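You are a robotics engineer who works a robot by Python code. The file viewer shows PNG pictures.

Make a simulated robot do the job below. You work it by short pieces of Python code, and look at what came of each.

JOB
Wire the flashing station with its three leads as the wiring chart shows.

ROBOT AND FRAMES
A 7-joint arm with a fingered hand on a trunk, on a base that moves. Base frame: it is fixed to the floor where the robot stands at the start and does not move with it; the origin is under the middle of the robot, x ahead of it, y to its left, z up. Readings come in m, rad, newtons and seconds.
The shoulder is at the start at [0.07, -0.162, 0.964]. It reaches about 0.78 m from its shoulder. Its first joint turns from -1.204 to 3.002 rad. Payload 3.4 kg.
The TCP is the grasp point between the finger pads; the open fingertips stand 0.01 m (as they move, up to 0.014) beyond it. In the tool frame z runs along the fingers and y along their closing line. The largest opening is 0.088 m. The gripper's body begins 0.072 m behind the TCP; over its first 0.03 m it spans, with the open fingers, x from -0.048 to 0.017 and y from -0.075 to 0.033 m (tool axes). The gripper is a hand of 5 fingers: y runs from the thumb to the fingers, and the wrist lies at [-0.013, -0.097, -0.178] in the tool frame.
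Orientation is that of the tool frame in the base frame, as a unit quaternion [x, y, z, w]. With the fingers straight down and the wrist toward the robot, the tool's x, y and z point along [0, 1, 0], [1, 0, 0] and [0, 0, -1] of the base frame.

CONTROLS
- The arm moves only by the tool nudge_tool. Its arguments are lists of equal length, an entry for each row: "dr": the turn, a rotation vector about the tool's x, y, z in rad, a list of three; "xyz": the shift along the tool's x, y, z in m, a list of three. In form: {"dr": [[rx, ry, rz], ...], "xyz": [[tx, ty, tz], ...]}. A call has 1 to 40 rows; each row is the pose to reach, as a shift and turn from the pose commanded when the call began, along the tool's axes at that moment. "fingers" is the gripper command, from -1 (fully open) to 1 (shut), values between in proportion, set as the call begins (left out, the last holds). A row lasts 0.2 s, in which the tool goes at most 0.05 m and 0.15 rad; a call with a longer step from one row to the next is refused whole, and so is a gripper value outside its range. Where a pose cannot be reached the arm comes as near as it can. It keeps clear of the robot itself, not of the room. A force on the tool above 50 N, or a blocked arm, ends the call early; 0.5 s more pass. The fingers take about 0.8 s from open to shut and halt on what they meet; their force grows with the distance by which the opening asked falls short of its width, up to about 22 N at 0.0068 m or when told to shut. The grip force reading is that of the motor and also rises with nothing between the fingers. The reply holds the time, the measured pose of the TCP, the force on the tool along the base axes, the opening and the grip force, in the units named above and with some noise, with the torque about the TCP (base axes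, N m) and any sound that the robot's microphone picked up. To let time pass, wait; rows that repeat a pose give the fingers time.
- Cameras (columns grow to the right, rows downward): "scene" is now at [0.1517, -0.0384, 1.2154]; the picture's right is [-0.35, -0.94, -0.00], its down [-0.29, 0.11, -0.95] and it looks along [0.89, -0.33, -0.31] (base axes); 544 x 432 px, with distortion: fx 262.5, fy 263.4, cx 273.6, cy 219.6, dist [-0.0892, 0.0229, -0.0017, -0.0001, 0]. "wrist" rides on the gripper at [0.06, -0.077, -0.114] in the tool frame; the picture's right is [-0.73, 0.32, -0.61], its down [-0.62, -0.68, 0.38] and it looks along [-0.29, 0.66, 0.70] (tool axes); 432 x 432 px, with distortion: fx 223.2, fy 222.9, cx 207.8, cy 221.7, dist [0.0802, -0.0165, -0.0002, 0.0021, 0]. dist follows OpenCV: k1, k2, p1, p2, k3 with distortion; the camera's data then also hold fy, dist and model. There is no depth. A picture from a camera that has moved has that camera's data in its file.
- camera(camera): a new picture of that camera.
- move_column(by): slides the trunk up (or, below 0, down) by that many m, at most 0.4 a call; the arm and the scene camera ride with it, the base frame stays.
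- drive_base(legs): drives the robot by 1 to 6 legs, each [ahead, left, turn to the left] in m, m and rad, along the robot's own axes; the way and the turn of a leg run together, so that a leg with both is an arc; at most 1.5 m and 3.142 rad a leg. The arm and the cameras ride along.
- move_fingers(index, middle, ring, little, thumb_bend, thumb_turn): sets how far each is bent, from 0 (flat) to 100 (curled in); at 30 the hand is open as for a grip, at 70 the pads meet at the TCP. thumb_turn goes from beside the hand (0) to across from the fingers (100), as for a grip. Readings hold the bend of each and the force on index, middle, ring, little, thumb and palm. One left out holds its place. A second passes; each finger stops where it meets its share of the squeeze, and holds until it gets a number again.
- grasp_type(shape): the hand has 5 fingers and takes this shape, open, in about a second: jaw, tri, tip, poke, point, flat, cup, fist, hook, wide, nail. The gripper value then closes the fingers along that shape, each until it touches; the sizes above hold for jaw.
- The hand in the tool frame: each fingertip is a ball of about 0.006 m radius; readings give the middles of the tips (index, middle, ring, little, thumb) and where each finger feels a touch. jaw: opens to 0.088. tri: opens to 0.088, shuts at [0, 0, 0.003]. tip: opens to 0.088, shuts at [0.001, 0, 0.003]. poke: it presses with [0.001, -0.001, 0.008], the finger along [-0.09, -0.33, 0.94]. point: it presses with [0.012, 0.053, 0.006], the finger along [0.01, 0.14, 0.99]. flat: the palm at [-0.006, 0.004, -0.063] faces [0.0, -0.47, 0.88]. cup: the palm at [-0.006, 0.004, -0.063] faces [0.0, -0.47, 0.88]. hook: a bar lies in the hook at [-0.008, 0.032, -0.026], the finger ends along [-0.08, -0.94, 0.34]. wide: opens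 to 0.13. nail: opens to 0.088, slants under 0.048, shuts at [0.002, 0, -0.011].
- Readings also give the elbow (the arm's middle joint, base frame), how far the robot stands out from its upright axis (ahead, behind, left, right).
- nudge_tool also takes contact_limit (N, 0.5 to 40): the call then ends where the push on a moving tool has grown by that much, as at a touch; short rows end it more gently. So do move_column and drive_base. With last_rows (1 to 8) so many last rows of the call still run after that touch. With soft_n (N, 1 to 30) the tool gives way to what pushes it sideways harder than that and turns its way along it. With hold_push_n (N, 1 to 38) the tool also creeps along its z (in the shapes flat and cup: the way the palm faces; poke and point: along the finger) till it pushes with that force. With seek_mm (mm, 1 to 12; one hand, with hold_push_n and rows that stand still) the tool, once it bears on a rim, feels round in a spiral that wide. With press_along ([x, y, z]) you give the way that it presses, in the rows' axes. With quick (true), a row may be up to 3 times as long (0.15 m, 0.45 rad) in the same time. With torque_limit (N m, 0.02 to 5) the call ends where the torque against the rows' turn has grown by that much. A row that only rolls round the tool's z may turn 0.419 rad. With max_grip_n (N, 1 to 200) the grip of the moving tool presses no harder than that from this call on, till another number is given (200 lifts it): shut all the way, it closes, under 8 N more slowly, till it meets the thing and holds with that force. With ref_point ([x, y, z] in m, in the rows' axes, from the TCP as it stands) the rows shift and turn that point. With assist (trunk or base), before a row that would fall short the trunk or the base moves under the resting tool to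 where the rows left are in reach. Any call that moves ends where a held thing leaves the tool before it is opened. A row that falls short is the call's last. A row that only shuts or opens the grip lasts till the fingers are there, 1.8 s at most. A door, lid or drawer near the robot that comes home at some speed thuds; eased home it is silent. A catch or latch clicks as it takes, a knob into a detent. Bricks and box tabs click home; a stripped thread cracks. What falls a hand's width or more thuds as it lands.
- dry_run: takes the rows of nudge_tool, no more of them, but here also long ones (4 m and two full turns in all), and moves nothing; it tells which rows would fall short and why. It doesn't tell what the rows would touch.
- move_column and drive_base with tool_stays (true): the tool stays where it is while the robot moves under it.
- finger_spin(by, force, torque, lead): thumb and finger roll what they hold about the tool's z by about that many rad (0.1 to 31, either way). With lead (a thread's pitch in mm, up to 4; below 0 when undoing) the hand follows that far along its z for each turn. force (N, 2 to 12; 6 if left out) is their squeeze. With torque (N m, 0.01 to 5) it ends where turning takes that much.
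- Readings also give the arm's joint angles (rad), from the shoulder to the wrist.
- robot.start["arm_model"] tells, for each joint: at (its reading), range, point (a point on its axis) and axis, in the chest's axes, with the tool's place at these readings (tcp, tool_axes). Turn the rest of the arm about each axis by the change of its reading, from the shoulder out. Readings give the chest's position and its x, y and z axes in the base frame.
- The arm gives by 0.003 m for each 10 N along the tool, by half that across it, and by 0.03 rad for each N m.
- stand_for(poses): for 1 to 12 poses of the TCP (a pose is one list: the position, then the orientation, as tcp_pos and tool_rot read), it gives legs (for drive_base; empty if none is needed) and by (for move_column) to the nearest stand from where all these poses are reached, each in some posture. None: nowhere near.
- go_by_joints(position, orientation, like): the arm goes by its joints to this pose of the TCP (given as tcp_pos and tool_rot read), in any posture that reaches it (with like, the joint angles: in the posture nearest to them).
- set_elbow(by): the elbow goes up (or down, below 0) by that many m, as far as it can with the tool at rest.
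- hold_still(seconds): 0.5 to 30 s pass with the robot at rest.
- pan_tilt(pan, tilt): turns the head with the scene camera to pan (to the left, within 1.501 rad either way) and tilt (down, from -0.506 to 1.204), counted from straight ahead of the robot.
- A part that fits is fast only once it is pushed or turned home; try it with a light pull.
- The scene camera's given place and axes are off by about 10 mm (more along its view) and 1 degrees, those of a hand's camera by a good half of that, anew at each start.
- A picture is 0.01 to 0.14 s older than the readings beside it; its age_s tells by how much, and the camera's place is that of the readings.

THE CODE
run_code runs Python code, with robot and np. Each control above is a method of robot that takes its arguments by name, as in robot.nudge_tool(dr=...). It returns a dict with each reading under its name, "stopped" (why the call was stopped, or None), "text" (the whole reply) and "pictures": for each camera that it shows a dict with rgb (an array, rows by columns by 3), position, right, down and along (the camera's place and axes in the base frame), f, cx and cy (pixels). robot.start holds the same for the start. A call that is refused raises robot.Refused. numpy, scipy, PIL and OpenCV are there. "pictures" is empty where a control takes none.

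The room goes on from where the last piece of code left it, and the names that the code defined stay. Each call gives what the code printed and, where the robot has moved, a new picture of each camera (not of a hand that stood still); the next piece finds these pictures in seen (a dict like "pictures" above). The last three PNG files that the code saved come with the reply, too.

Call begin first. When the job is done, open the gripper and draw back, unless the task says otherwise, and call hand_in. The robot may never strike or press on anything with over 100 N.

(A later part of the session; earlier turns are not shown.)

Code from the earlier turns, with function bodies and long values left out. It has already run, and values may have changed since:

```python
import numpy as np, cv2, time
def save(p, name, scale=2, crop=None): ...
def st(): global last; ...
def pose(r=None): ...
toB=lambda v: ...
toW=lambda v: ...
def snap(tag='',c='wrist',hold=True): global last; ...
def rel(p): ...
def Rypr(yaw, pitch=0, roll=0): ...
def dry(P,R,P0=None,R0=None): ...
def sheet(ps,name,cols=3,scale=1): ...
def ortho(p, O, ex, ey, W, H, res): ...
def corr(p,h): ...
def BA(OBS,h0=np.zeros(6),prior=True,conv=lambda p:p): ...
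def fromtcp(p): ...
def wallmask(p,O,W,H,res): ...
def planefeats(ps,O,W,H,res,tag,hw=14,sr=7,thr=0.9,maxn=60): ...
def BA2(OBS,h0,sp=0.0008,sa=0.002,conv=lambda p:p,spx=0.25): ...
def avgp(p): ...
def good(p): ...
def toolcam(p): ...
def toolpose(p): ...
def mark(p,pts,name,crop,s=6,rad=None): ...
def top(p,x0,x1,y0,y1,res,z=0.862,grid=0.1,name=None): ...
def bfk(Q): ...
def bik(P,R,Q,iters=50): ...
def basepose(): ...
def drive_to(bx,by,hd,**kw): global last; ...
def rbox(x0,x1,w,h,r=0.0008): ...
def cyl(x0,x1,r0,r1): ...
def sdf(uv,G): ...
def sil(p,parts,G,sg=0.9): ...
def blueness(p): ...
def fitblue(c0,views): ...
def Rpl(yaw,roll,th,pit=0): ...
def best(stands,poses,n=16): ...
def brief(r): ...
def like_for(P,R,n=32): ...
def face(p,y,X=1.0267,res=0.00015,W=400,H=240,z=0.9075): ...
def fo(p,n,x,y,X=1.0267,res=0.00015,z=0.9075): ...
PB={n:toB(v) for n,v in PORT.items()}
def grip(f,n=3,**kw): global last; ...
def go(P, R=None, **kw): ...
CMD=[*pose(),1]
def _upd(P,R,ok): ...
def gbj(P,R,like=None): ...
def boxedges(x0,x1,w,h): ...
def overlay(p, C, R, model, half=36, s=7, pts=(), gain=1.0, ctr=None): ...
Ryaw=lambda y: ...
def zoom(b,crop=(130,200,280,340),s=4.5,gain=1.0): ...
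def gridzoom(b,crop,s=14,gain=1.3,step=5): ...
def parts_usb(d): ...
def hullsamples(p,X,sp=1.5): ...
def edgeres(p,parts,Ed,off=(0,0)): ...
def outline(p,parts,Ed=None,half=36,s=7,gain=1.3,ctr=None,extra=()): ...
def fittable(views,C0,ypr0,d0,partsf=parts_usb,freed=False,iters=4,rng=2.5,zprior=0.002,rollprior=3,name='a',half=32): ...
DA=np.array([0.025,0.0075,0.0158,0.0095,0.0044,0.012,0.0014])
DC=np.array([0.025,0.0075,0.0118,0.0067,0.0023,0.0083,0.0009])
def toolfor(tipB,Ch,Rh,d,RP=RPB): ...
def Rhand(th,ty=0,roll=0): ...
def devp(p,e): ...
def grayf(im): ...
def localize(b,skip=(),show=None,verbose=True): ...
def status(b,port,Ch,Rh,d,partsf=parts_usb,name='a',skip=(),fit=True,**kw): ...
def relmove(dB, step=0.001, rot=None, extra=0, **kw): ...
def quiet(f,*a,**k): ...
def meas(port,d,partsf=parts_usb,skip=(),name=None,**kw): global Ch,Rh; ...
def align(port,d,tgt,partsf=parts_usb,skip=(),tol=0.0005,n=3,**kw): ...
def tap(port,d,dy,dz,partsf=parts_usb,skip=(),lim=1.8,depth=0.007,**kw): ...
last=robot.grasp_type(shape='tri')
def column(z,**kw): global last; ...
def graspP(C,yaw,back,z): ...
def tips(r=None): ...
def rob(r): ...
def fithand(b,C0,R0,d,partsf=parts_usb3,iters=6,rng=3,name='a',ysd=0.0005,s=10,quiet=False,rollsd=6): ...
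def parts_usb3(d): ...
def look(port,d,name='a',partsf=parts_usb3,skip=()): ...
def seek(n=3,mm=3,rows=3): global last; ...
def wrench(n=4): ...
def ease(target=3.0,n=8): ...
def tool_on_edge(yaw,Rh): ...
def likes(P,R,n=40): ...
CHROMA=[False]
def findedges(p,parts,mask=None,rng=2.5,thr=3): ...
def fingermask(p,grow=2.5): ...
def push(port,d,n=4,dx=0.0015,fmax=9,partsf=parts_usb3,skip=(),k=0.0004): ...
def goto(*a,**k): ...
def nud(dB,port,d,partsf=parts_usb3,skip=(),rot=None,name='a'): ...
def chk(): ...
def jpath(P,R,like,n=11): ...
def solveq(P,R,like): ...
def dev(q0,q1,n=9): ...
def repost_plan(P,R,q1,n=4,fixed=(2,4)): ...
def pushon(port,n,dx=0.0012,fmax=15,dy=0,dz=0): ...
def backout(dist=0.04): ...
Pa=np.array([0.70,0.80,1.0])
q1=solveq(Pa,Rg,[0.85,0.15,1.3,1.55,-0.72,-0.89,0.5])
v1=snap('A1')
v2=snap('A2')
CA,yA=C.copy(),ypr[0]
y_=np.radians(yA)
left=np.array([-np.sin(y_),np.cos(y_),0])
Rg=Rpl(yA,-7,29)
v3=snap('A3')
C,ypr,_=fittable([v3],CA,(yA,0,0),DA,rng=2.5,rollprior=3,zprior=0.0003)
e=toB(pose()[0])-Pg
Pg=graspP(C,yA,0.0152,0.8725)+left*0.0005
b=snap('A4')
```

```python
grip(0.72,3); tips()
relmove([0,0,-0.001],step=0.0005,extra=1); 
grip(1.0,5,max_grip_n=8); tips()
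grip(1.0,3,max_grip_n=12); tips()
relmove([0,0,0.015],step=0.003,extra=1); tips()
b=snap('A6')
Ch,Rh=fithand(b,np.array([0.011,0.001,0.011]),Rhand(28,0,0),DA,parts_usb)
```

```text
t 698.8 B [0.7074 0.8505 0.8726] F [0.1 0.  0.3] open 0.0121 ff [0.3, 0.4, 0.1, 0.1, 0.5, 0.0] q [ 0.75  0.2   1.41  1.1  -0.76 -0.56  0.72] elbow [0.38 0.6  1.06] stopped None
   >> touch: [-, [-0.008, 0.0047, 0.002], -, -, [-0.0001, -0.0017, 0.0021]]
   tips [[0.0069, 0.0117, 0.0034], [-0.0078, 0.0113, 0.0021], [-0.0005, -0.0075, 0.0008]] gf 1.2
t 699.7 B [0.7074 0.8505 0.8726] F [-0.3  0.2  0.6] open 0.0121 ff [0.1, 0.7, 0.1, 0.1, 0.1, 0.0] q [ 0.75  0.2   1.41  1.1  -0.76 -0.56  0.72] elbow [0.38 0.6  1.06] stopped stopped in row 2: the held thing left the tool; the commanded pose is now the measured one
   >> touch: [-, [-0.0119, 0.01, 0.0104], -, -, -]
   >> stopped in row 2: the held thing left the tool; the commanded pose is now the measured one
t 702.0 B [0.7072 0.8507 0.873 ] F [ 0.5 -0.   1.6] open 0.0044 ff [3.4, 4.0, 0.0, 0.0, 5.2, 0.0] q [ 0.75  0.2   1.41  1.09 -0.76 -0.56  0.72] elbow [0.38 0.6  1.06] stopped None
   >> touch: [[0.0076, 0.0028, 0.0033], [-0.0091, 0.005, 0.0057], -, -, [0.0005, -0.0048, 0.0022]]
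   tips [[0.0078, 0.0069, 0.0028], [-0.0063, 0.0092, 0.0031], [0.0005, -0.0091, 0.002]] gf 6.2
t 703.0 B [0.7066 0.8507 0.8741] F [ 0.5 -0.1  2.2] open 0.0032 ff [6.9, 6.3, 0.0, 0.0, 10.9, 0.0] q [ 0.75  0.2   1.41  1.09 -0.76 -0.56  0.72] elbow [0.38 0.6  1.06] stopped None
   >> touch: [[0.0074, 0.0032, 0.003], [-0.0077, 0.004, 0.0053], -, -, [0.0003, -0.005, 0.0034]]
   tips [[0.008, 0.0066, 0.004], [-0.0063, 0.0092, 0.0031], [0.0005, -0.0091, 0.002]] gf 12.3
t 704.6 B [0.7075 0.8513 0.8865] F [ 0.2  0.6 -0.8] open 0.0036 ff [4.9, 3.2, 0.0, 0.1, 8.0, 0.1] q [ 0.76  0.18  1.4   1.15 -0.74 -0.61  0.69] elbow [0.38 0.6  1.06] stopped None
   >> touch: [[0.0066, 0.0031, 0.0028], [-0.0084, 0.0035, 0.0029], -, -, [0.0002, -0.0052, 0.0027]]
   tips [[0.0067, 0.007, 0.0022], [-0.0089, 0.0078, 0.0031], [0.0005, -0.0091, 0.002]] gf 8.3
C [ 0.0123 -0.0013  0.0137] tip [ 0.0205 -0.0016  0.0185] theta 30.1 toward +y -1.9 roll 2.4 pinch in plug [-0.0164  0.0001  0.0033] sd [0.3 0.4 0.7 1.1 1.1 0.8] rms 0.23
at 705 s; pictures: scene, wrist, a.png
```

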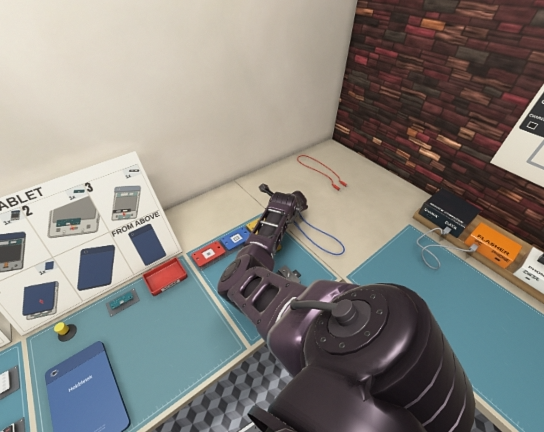

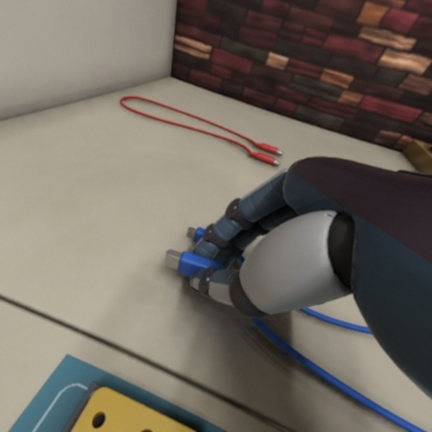

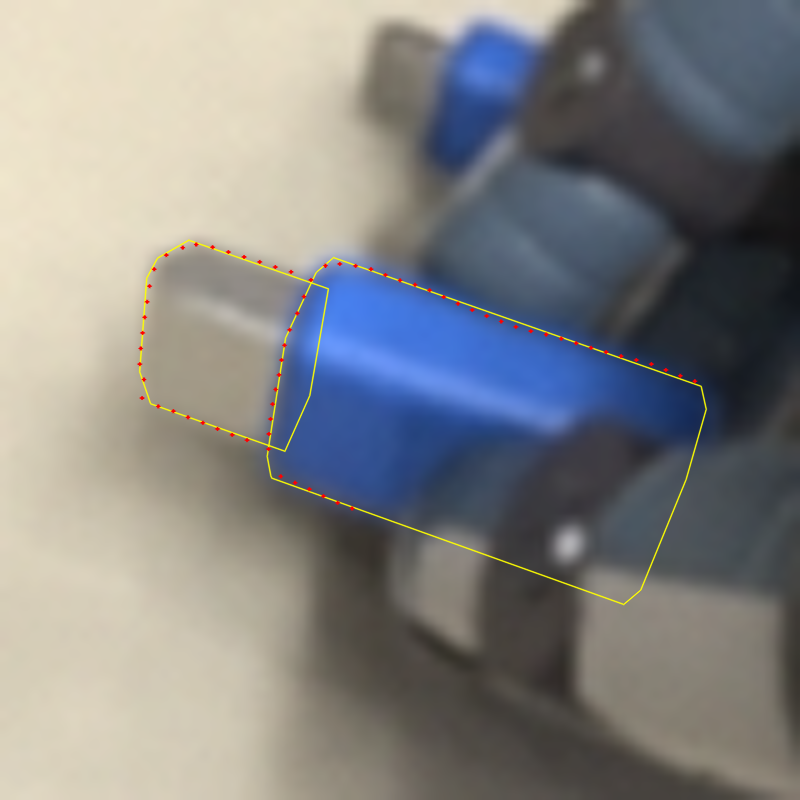

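```python
go(np.array([0.707,0.851,0.872]),CMD[1],step=0.002,contact_limit=1.5,extra=1)
grip(0.58,4,max_grip_n=200)
relmove([0,0,0.002],step=0.002,quiet=True)
b=snap('A7'); C,ypr,_=fittable([b],np.array([0.707,0.867,0.868]),(91,0,0),DA,rng=4,rollprior=15,zprior=0.0003)
```

```text
t 707.6 B [0.7066 0.85   0.8736] F [-0.9  0.5  0.5] open 0.0029 ff [5.2, 4.7, 0.0, 0.1, 9.3, 0.0] q [ 0.75  0.2   1.41  1.1  -0.76 -0.56  0.72] elbow [0.39 0.6  1.06] stopped stopped in row 9: the force on the tool changed by as much as was asked; the commanded pose now lies on the row's line, as far along as the tool got
   >> touch: [[0.0069, 0.003, 0.0027], [-0.0077, 0.0035, 0.0036], -, -, [0.0002, -0.0038, 0.0028]]
   >> stopped in row 9: the force on the tool changed by as much as was asked; the commanded pose now lies on the row's line, as far along as the tool got
t 709.3 B [0.7067 0.8503 0.8734] F [0.  0.  0.2] open 0.0177 ff [0.1, 0.0, 0.1, 0.1, 0.0, 0.0] q [ 0.75  0.2   1.41  1.1  -0.76 -0.56  0.72] elbow [0.39 0.6  1.06] stopped None
C [0.7042 0.8673 0.8683] ypr [94.1284 -0.4765 -1.1727] dims [25.0014  7.4994 15.7996  9.4994  4.4009 12.0006  1.4004] off [ 0.1 -2.1]
at 711 s; pictures: scene, wrist, a.png
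```

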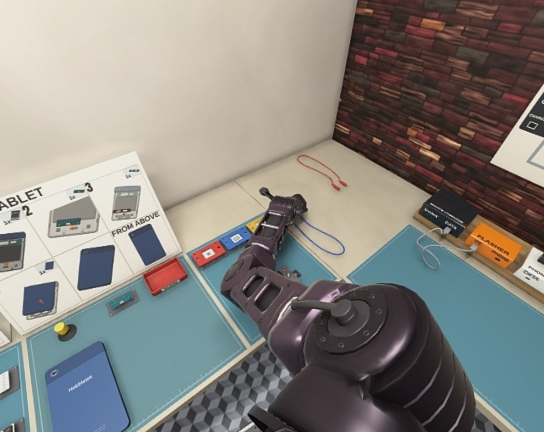

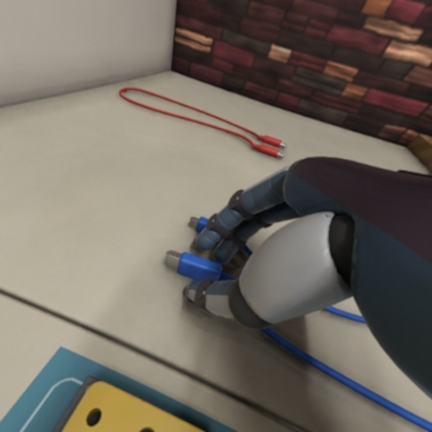

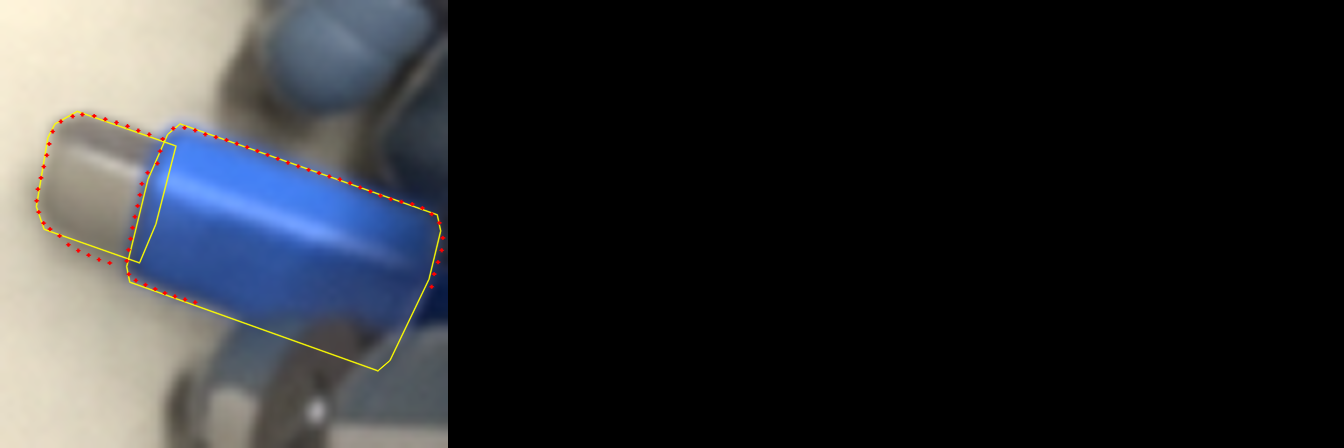

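```python
yA=92.5; CA=np.array([0.7055,0.8672,0.868]); y_=np.radians(yA); left=np.array([-np.sin(y_),np.cos(y_),0])
Pg=graspP(CA,yA,0.0146,0.872); Rg=Rpl(yA,-6,27)
go(Pg+[0,0,0.003],Rg,step=0.001,astep=0.02,extra=2); print(toB(pose()[0])-Pg)
grip(0.66,3); tips()
go(Pg+[0,0,-0.002],Rg,step=0.0007,contact_limit=1.5,extra=1); st(); print(toB(pose()[0])-Pg)
b=snap('A8'); sheet([zoom(b,(150,210,260,320),8,1.3)],'b',1)
grip(1.0,5,max_grip_n=6); tips()
grip(1.0,3,max_grip_n=12); tips()
relmove([0,0,0.015],step=0.003,extra=1); tips()
b=snap('A6')
Ch,Rh=fithand(b,np.array([0.011,0.001,0.011]),Rhand(27,0,0),DA,parts_usb)
```

```text
t 711.6 B [0.7075 0.8539 0.8744] F [-0.7  0.5 -0.1] open 0.0177 ff [0.0, 0.0, 0.1, 0.0, 0.0, 0.0] q [ 0.76  0.21  1.4   1.08 -0.76 -0.61  0.69] elbow [0.39 0.6  1.06] stopped None
[0.0014 0.0013 0.0024]
t 712.5 B [0.7075 0.8538 0.8743] F [-0.1  0.2 -0. ] open 0.0145 ff [0.0, 0.0, 0.0, 0.0, 0.0, 0.0] q [ 0.76  0.21  1.4   1.08 -0.76 -0.61  0.69] elbow [0.39 0.6  1.06] stopped None
   tips [[0.0068, 0.0135, 0.0035], [-0.0067, 0.0141, 0.0044], [0.0003, -0.0135, 0.0024]] gf 0.1
t 714.2 B [0.706  0.8525 0.8725] F [ 1.  -0.2  1.3] open 0.0146 ff [0.0, 0.2, 0.0, 0.1, 0.0, 0.0] q [ 0.76  0.21  1.4   1.08 -0.76 -0.6   0.7 ] elbow [0.39 0.6  1.06] stopped stopped in row 6: the force on the tool changed by as much as was asked; the commanded pose now lies on the row's line, as far along as the tool got
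   >> stopped in row 6: the force on the tool changed by as much as was asked; the commanded pose now lies on the row's line, as far along as the tool got
[-0.0002 -0.0002  0.0006]
t 716.8 B [0.7066 0.8537 0.873 ] F [ 0.9 -0.3  1.9] open 0.0003 ff [6.1, 1.9, 0.0, 0.0, 7.0, 0.0] q [ 0.76  0.21  1.4   1.08 -0.76 -0.6   0.7 ] elbow [0.39 0.6  1.06] stopped None
   >> touch: [[0.0069, 0.0003, 0.0038], [-0.0076, 0.0023, 0.0031], -, -, [0.0003, -0.007, 0.0032]]
   tips [[0.0071, 0.0041, 0.0039], [-0.0072, 0.0069, 0.003], [-0.0002, -0.011, 0.0031]] gf 6.2
t 717.9 B [0.7047 0.8535 0.8726] F [0.1 0.3 2.2] open 0.0015 ff [5.6, 6.7, 0.0, 0.0, 10.5, 0.0] q [ 0.76  0.21  1.4   1.08 -0.76 -0.6   0.7 ] elbow [0.39 0.6  1.06] stopped None
   >> touch: [[0.0079, 0.0016, 0.0038], [-0.0094, 0.0043, 0.0052], -, -, [0.0003, -0.0058, 0.0029]]
   tips [[0.0085, 0.0057, 0.0046], [-0.008, 0.0072, 0.003], [0.0002, -0.0093, 0.0027]] gf 11.8
t 719.5 B [0.7059 0.8528 0.8873] F [-0.2  0.1  0.3] open 0.0028 ff [4.9, 3.6, 0.0, 0.1, 8.5, 0.0] q [ 0.77  0.2   1.38  1.14 -0.74 -0.65  0.66] elbow [0.38 0.6  1.06] stopped None
   >> touch: [[0.0075, 0.0031, 0.004], [-0.0068, 0.0031, 0.0029], -, -, [0.0008, -0.0052, 0.0031]]
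   tips [[0.0076, 0.0055, 0.0043], [-0.0076, 0.0073, 0.0028], [-0.0003, -0.0088, 0.0017]] gf 8.5
C [ 0.0117 -0.0018  0.0117] tip [ 0.0203 -0.0022  0.0158] theta 25.9 toward +y -2.2 roll 2.4 pinch in plug [-0.0141  0.0001  0.0028] sd [0.3 0.4 0.7 1.1 1.2 0.9] rms 0.24
at 720 s; pictures: scene, wrist, b.png, a.png
```

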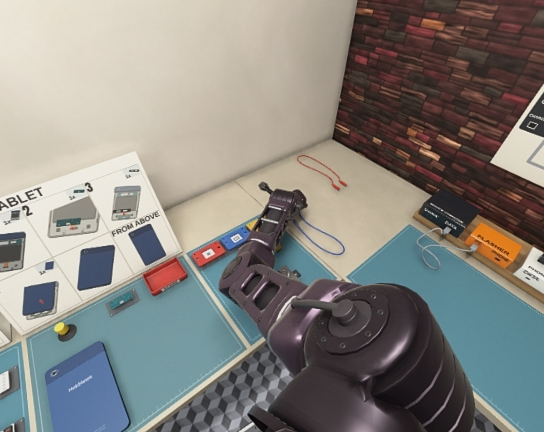

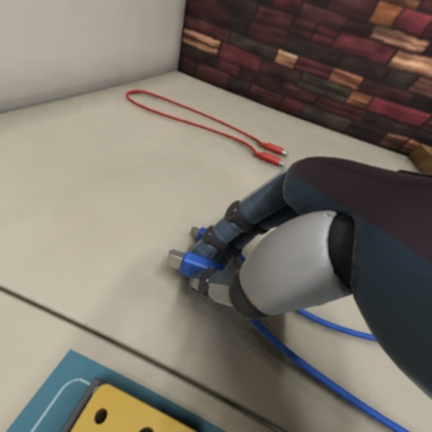

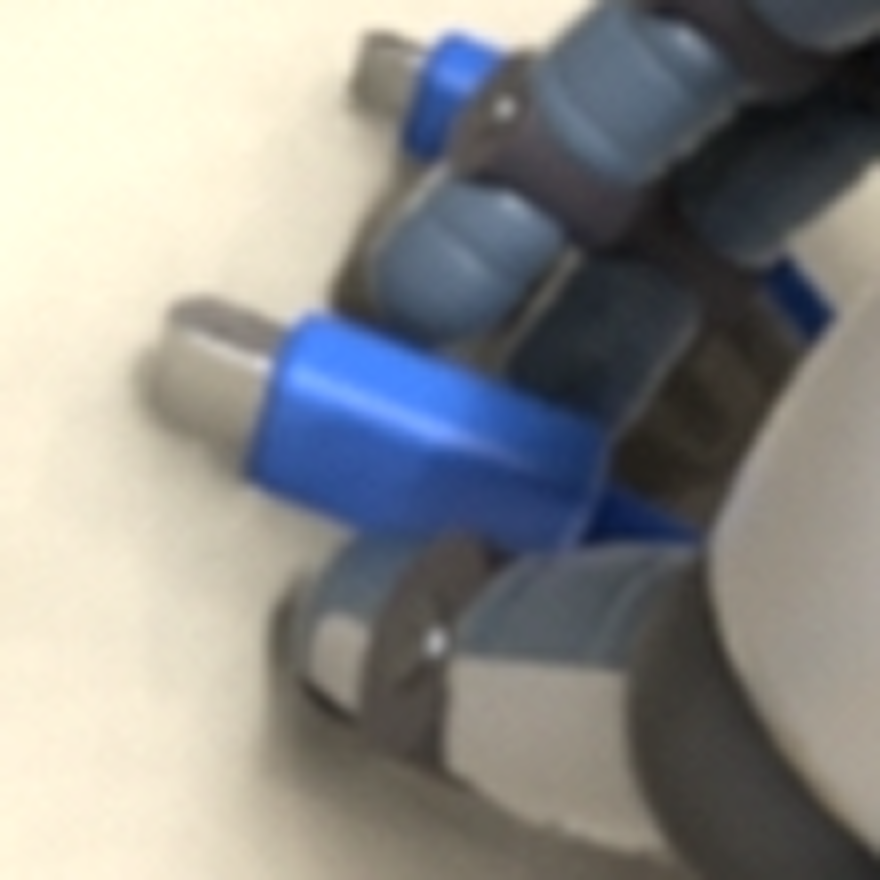

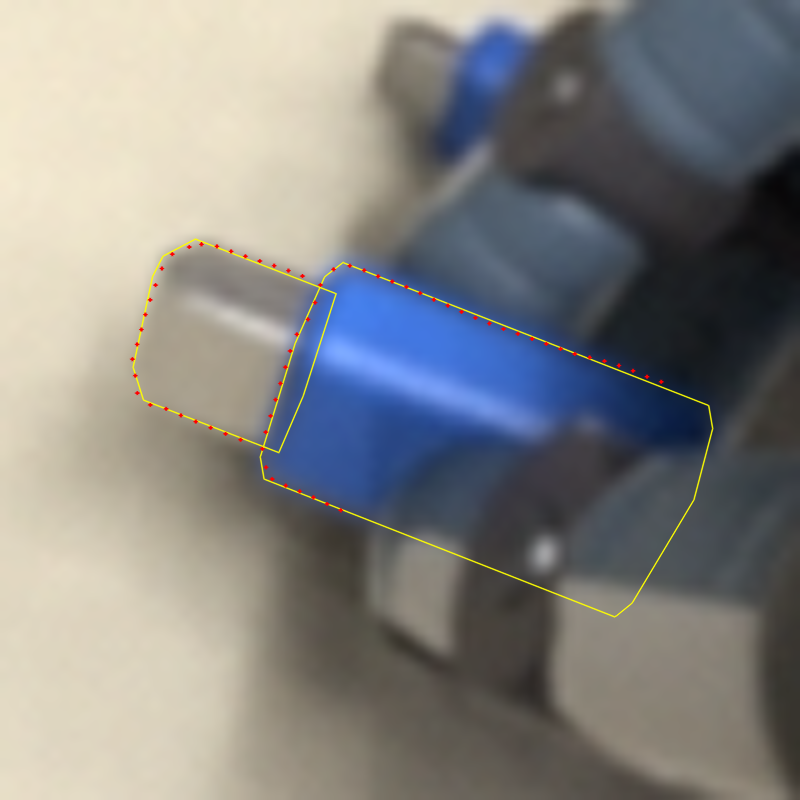

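```python
grip(1.0,3,max_grip_n=13); tips()
go(np.array([0.708,0.83,0.925]),Rpl(88,0,27),step=0.008,astep=0.05)
go(np.array([0.72,0.72,0.95]),Rpl(70,10,27),step=0.012,astep=0.05); chk()
b=snap('A9'); Ch,Rh=fithand(b,Ch,Rh,DA,parts_usb)
```

```text
t 720.7 B [0.7059 0.853  0.8872] F [ 0.  0. -0.] open 0.0028 ff [5.1, 4.2, 0.0, 0.0, 9.4, 0.1] q [ 0.77  0.2   1.38  1.14 -0.74 -0.65  0.66] elbow [0.38 0.6  1.06] stopped None
   >> touch: [[0.0084, 0.0021, 0.0043], [-0.0067, 0.0029, 0.0034], -, -, [0.0008, -0.0052, 0.0034]]
   tips [[0.0085, 0.0055, 0.0042], [-0.0076, 0.0073, 0.0028], [-0.0003, -0.0088, 0.0017]] gf 8.8
t 722.3 B [0.7076 0.8308 0.9262] F [-0.9 -0.1 -0.2] open 0.0028 ff [5.1, 4.2, 0.0, 0.1, 9.3, 0.1] q [ 0.83  0.18  1.4   1.34 -0.71 -0.87  0.59] elbow [0.38 0.61 1.08] stopped None
   >> touch: [[0.0086, 0.0022, 0.004], [-0.0069, 0.0026, 0.003], -, -, [0.0004, -0.0047, 0.0039]]
t 724.7 B [0.7197 0.7197 0.9506] F [-1.1 -0.3  0.2] open 0.0028 ff [5.2, 3.9, 0.1, 0.1, 9.3, 0.0] q [ 0.88  0.14  1.54  1.71 -0.74 -1.16  0.59] elbow [0.36 0.62 1.08] stopped None
   >> touch: [[0.0082, 0.0013, 0.0029], [-0.0073, 0.0028, 0.0031], -, -, [0.001, -0.0049, 0.0029]]
   ff [5.2, 3.9, 0.0, 0.0, 9.2, 0.0] open 0.0028 F [ 0.1 -0.1 -0.4]
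C [ 0.012  -0.002   0.0113] tip [ 0.0207 -0.0025  0.0153] theta 24.7 toward +y -3.0 roll 0.4 pinch in plug [-0.0139  0.0001  0.0029] sd [0.3 0.5 0.8 1.1 1.2 0.9] rms 0.35
at 726 s; pictures: scene, wrist, a.png
```

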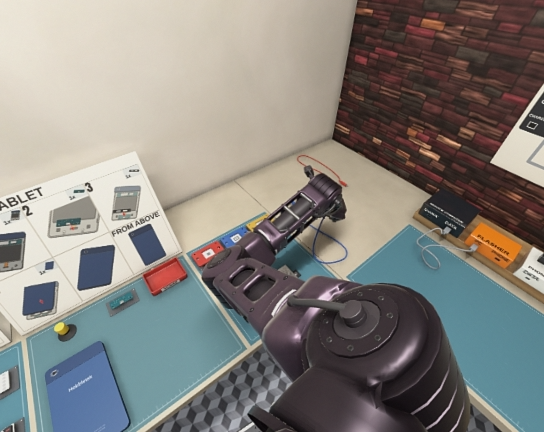

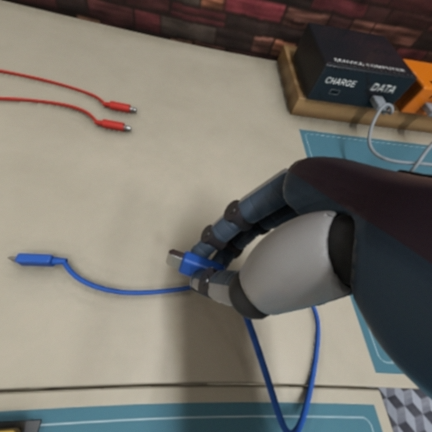

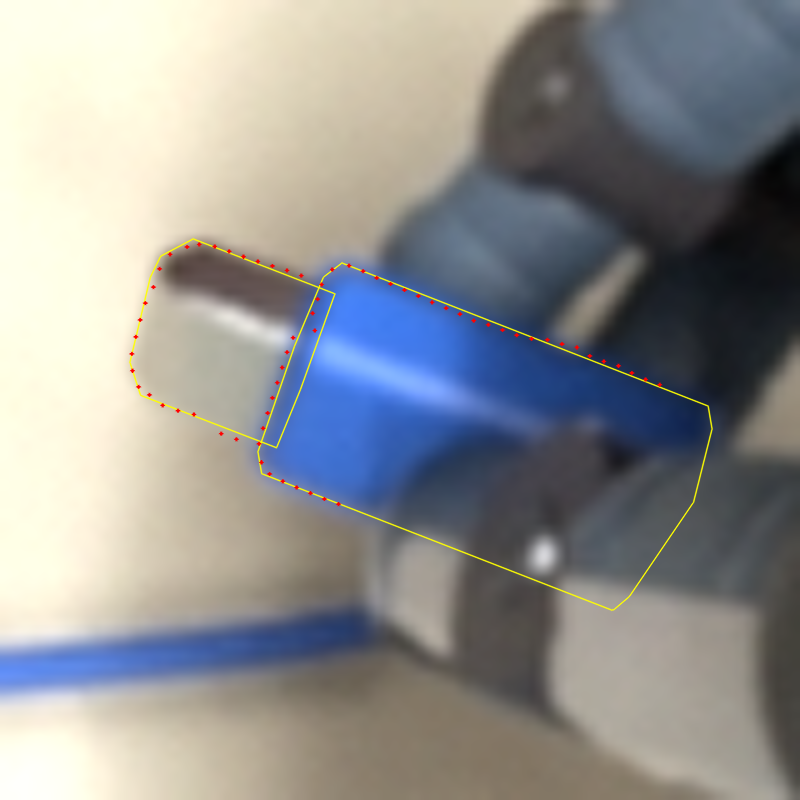

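```python
way=[(np.array([0.76,0.63,0.96]),Rpl(55,30,27)),(np.array([0.79,0.52,0.97]),Rpl(40,50,27)),(np.array([0.80,0.40,0.96]),Rpl(25,70,27)),(np.array([0.82,0.28,0.94]),Rpl(10,85,27))]
for P_,R_ in way: print(dry(toW(P_),R_).split('\n')[0])
go(*way[0],step=0.012,astep=0.05); chk()
s=snap('sc','scene'); sheet([zoom(s,(250,150,450,300),5,1.1)],'a',1)
```

```text
every row is in reach
every row is in reach
would fall short: row 9 (row 9: joint 6 at its end (1 is at the shoulder); short by 0.009 m and 0.035 rad; another posture of the arm reaches the last pose; with assist the robot looks for a place from which the rows are in reach)
every row is in reach
t 728.0 B [0.7598 0.6303 0.9599] F [-0.5  0.9  0.2] open 0.0034 ff [5.8, 4.3, 0.0, 0.0, 9.8, 0.0] q [ 1.17  0.48  1.88  1.75 -0.84 -1.31  0.36] elbow [0.45 0.65 1.16] stopped None
   >> touch: [[0.0085, 0.0022, 0.0044], [-0.0066, 0.0026, 0.0035], -, -, [0.0012, -0.0049, 0.0023]]
   ff [5.3, 4.0, 0.0, 0.0, 9.1, 0.1] open 0.0034 F [-0.3  0.3 -0.6]
at 729 s; pictures: scene, wrist, a.png
```

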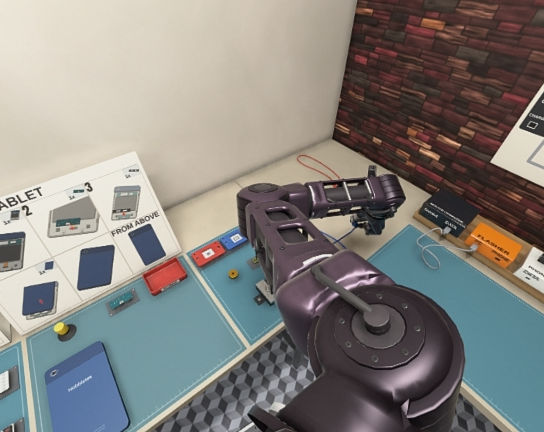

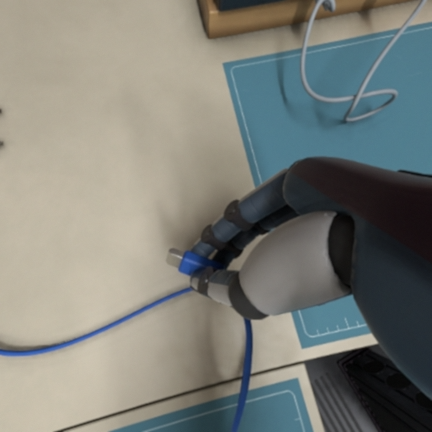

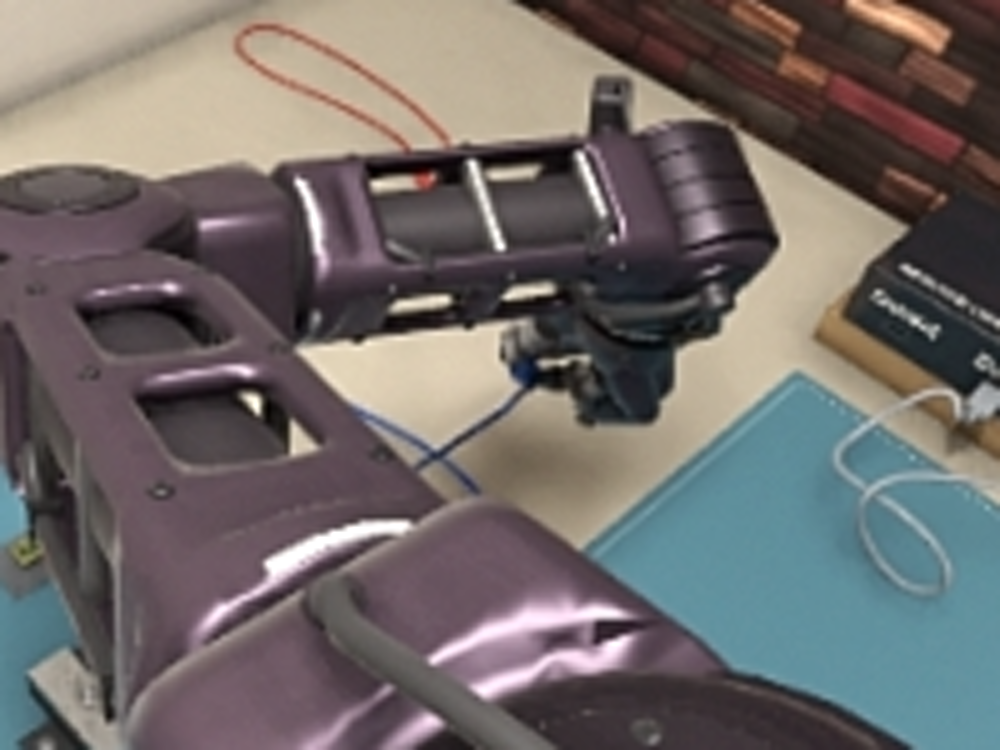

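```python
go(*way[1],step=0.012,astep=0.05); chk()
L=likes(*way[1],80)
s=snap('sc','scene'); sheet([zoom(s,(230,170,450,330),5,1.1)],'a',1)
```

```text
t 732.0 B [0.7906 0.5194 0.9694] F [-0.3  0.2  0.5] open 0.003 ff [4.9, 4.1, 0.0, 0.0, 9.0, 0.0] q [ 1.5   1.    2.04  1.7  -1.1  -1.36  0.19] elbow [0.58 0.59 1.25] stopped None
   >> touch: [[0.0077, 0.0023, 0.0041], [-0.0068, 0.0032, 0.0036], -, -, [0.0009, -0.0053, 0.0015]]
   ff [4.9, 4.1, 0.1, 0.0, 8.9, 0.0] open 0.003 F [0.1 0.  0. ]
0.57 [-0.3   2.   -1.65  1.71 -1.54 -0.66 -0.02] elbow [0.63 0.48 1.37]
0.51 [ 0.29  2.05 -1.91  1.71 -1.82 -0.36  0.05] elbow [0.65 0.41 1.38]
0.42 [ 0.73  2.15 -2.04  1.71  0.37  0.14 -2.33] elbow [0.65 0.34 1.37]
0.39 [ 0.82  2.17 -2.05  1.71 -0.17  0.13 -1.83] elbow [0.65 0.33 1.37]
0.36 [ 0.91  2.2  -2.07  1.71 -0.67  0.16 -1.37] elbow [0.65 0.31 1.36]
at 733 s; pictures: scene, wrist, a.png
```

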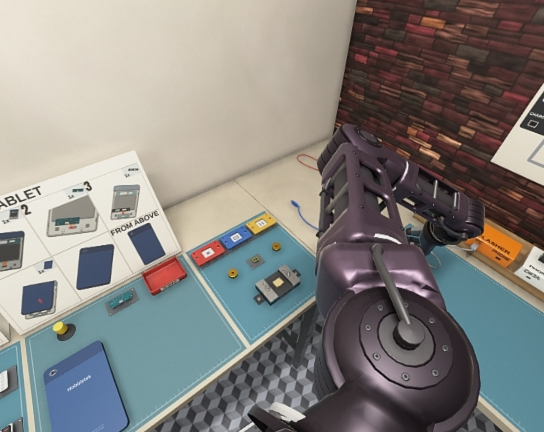

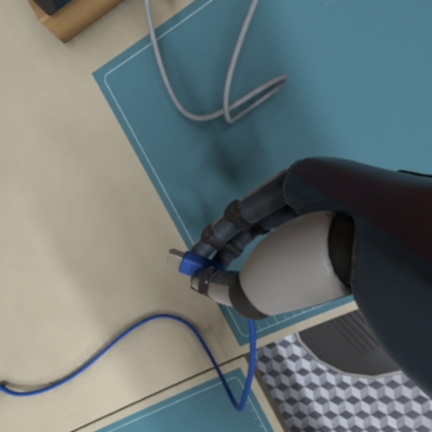

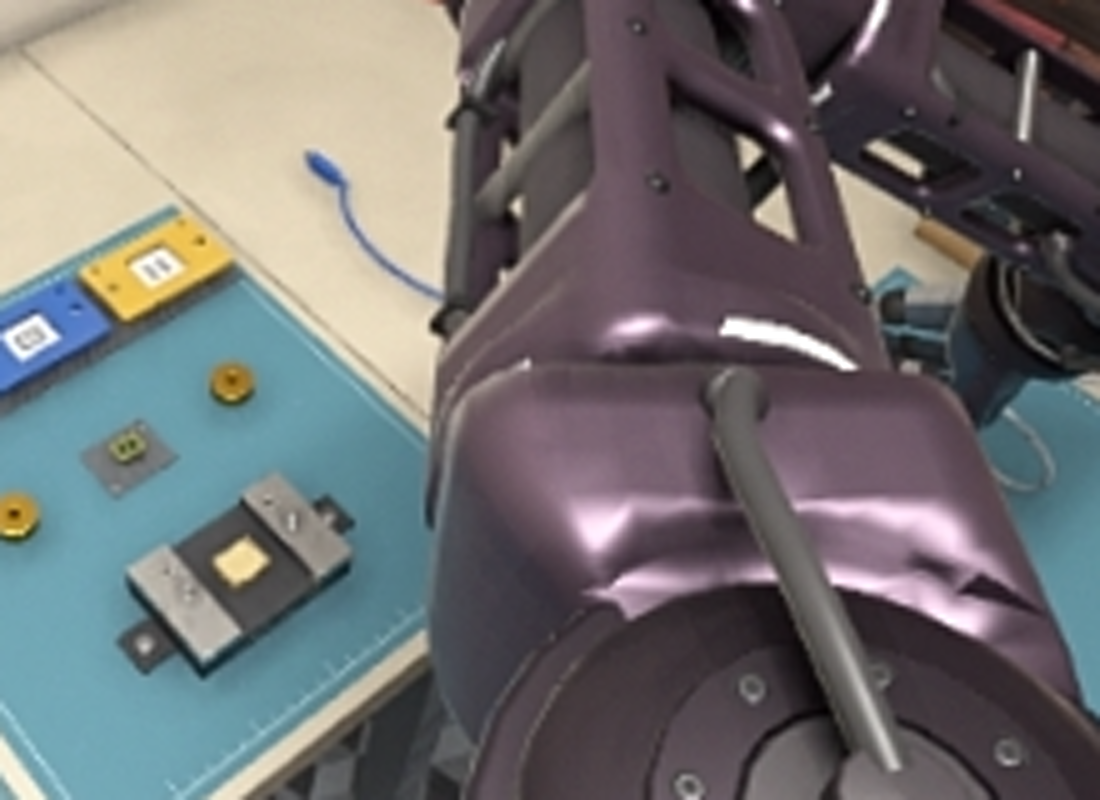

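```python
b=snap('A10'); print(last['fingertips'],last['touch'],last['finger forces'])
C1,R1=fithand(b,Ch,Rh,DA,parts_usb,rollsd=15)
sheet([zoom(b,(150,210,260,320),8,1.3)],'b',1)
```

```text
[[0.0085, 0.0055, 0.0042], [-0.0076, 0.0073, 0.0028], [-0.0208, -0.0028, -0.0554], [-0.0307, -0.0045, -0.0599], [0.0012, -0.0085, 0.0023]] [[0.0081, 0.0023, 0.0038], [-0.0069, 0.003, 0.0034], None, None, [0.0011, -0.0046, 0.0026]] [4.9, 4.1, 0.0, 0.1, 8.9, 0.0]
C [ 0.0124 -0.0018  0.0112] tip [ 0.021  -0.0023  0.0151] theta 24.6 toward +y -3.3 roll 1.2 pinch in plug [-0.0139  0.0001  0.0026] sd [0.3 0.5 0.8 1.3 1.4 1.1] rms 0.35
at 734 s; pictures: scene, wrist, a.png, b.png
```

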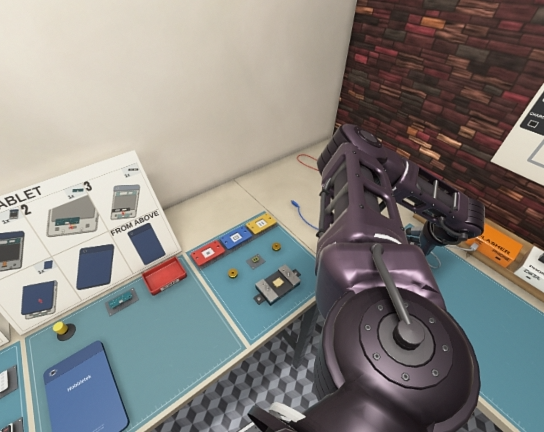

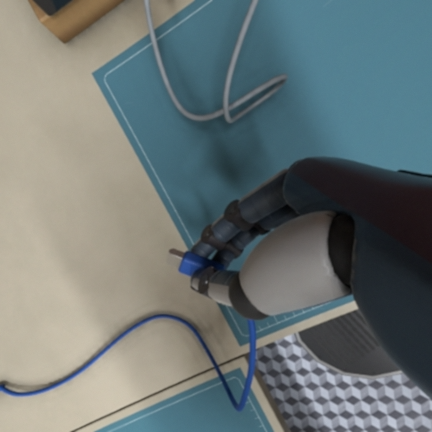

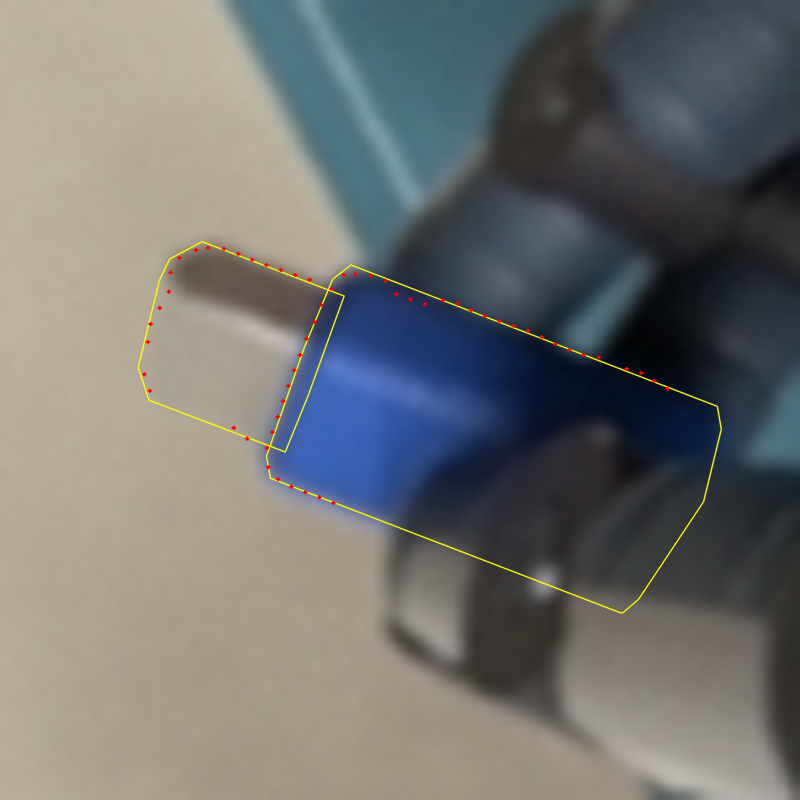

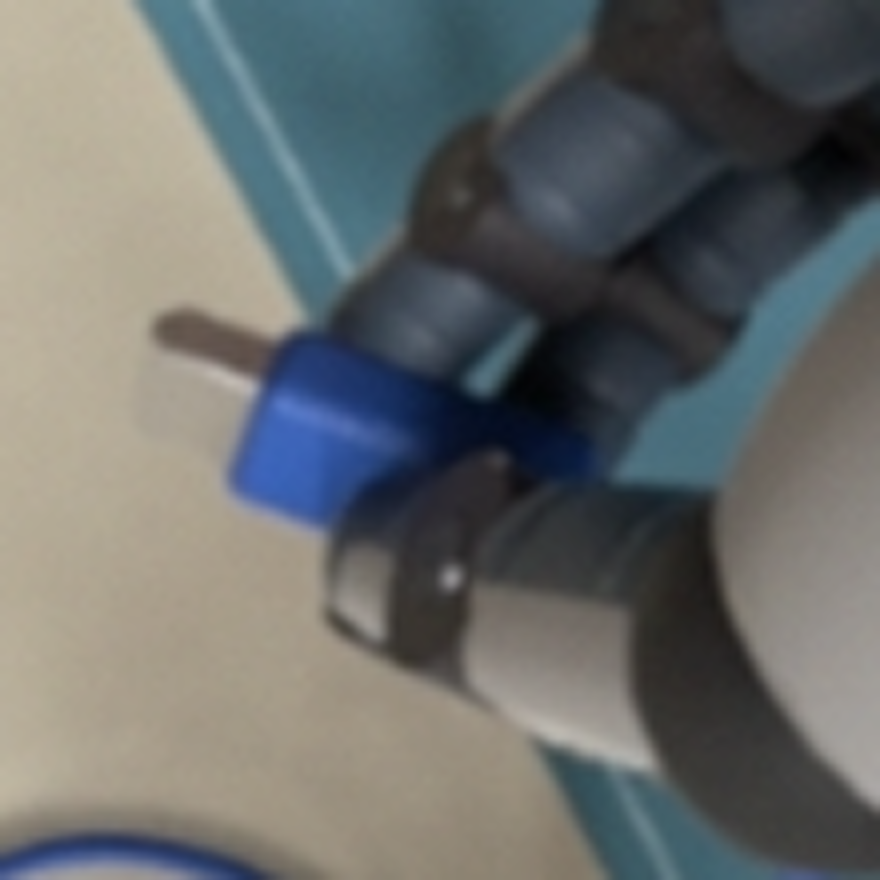

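```python
drive_to(0.217,0.264,92,contact_limit=8); CMD[:]=[*pose(),1]; chk()
b=snap('A11')
drive_to(0.217,0.264,80,contact_limit=8); CMD[:]=[*pose(),1]; chk()
r=robot.pan_tilt(pan=-0.45,tilt=0.8)
save(b,'a',2)
```

```text
t 735.9 B [0.8335 0.3816 0.971 ] F [-0.7 -0.3 -0.4] open 0.003 ff [4.9, 4.2, 0.1, 0.0, 8.9, 0.0] q [ 1.5   1.    2.04  1.7  -1.1  -1.36  0.19] elbow [0.64 0.49 1.25] stopped None
   >> touch: [[0.0072, 0.0028, 0.0036], [-0.0074, 0.0037, 0.0032], -, -, [0.0005, -0.0048, 0.0018]]
base [ 0.218  0.267 91.847] [0.285, 0.261, 0.261, 0.651] [0.3433, 0.0377, 1.2707]
   ff [4.8, 4.1, 0.1, 0.1, 8.9, 0.0] open 0.003 F [-0.4 -0.2 -0.2]
t 739.2 B [0.8442 0.2504 0.9704] F [0.7 0.7 0.2] open 0.0025 ff [5.3, 3.7, 0.0, 0.1, 8.9, 0.1] q [ 1.5   1.    2.04  1.7  -1.1  -1.36  0.19] elbow [0.68 0.4  1.25] stopped None
   >> touch: [[0.0076, 0.0035, 0.0033], [-0.0068, 0.0022, 0.0028], -, -, [0.0005, -0.005, 0.0038]]
base [ 0.216  0.268 80.101] [0.285, 0.261, 0.261, 0.651] [0.3427, 0.0365, 1.2708]
   ff [5.3, 3.7, 0.0, 0.0, 8.9, 0.0] open 0.0025 F [-0.1 -0.2 -0.6]
at 741 s; pictures: scene, wrist, a.png
```

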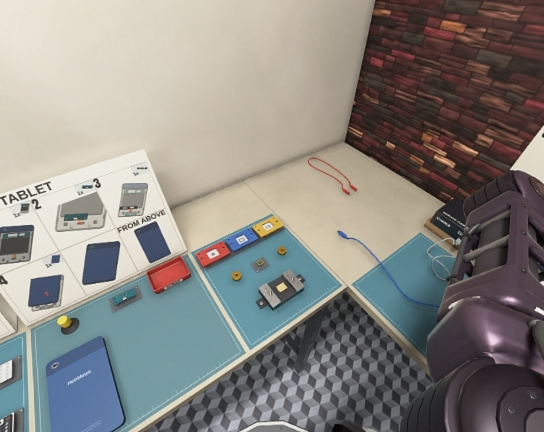

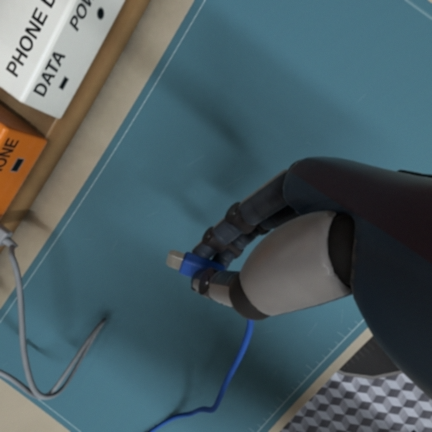

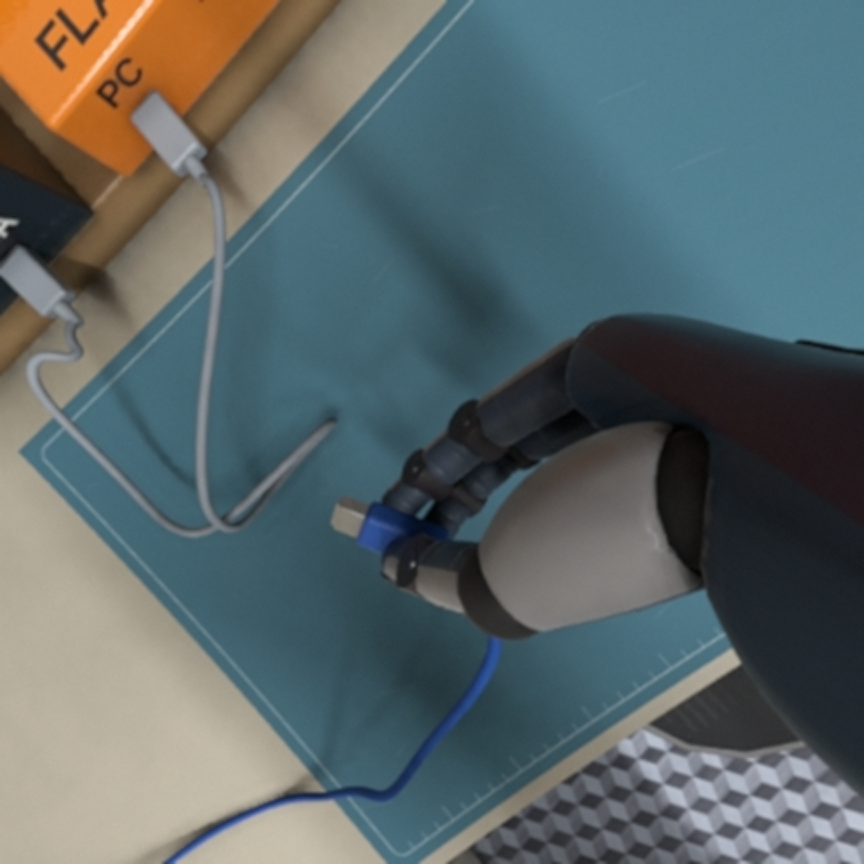

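```python
Pi,Ri=toolfor(PB['ph']+[-0.02,0,0],Ch,Rh,DA)
Pt=np.array([0.85,0.28,0.98])
L=likes(Pt,Ri,120); print(); L=likes(Pt,CMD[1],120)
```

```text
0.29 [-0.86  0.44  1.33  1.49  1.71 -1.11  2.09] elbow [0.51 0.08 1.09]
0.29 [-0.86  0.44  1.33  1.49 -1.43  1.1  -1.05] elbow [0.51 0.08 1.09]
0.29 [ 0.46  1.84 -2.27  1.49 -1.69 -1.13  0.43] elbow [0.68 0.21 1.32]
0.26 [ 0.39  1.82 -2.23  1.49  1.48  1.15 -2.72] elbow [0.69 0.22 1.31]
0.23 [ 1.49  2.33 -2.33  1.49  0.15  0.54 -1.99] elbow [0.59 0.07 1.27]

0.52 [-0.27  2.05 -1.58  1.73 -1.57 -0.57  0.03] elbow [0.68 0.29 1.38]
0.49 [ 0.26  2.08 -1.79  1.73 -1.89 -0.28  0.14] elbow [0.66 0.22 1.39]
0.44 [ 0.59  2.13 -1.9   1.73  0.42  0.12 -2.3 ] elbow [0.65 0.17 1.38]
0.42 [ 0.68  2.14 -1.92  1.73 -0.11  0.11 -1.81] elbow [0.65 0.16 1.38]
0.41 [ 0.76  2.16 -1.94  1.73 -0.62  0.13 -1.34] elbow [0.64 0.15 1.37]
at 741 s; pictures: none, as the robot has not moved
```

```python
drive_to(0.29,0.24,58,tool_stays=True); CMD[:]=[*pose(),1]; chk()
L=likes(Pt,Ri,120); print(); L=likes(Pi,Ri,120)
```

```text
t 746.5 B [0.8445 0.2522 0.9705] F [-0.7  0.2  0.2] open 0.0025 ff [5.2, 4.2, 0.0, 0.1, 9.3, 0.0] q [ 1.7   0.33  2.13  2.12 -0.98 -1.25  0.01] elbow [0.72 0.39 1.29] stopped None
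   >> touch: [[0.007, 0.0018, 0.0042], [-0.0062, 0.0041, 0.0032], -, -, [0.0005, -0.0049, 0.003]]
base [ 0.288  0.236 58.329] [0.429, 0.261, 0.261, 0.515] [0.3747, -0.0332, 1.2679]
   ff [5.1, 4.2, 0.0, 0.1, 9.3, 0.1] open 0.0025 F [ 0.3  0.1 -0.2]
0.55 [-0.09  1.88 -1.19  1.97 -1.53 -0.63 -0.05] elbow [0.73 0.07 1.34]
0.55 [ 0.47  1.85 -1.59  1.97 -1.63 -0.44 -0.05] elbow [0.71 0.03 1.32]
0.51 [ 1.13  1.91 -2.05  1.97 -1.88 -0.21  0.09] elbow [ 0.68 -0.01  1.29]
0.45 [-0.7   0.57  0.85  1.97  1.39 -0.95  2.51] elbow [ 0.55 -0.01  1.07]
0.43 [-0.73  0.59  0.84  1.96 -1.74  0.93 -0.62] elbow [ 0.55 -0.02  1.07]

0.79 [ 0.44  1.44 -1.4   1.14  0.59  0.51 -2.2 ] elbow [0.74 0.08 1.21]
0.79 [ 0.04  1.41 -0.89  1.14  0.36  0.47 -2.06] elbow [0.73 0.07 1.2 ]
0.79 [-0.36  1.06  0.15  1.14 -0.95  0.61 -1.26] elbow [0.68 0.05 1.12]
0.79 [-0.31  1.3  -0.32  1.14 -0.16  0.46 -1.72] elbow [0.72 0.05 1.17]
0.54 [-0.23  0.83  0.48  1.14 -1.47  0.88 -1.11] elbow [0.66 0.07 1.07]
at 747 s; pictures: scene, wrist
```

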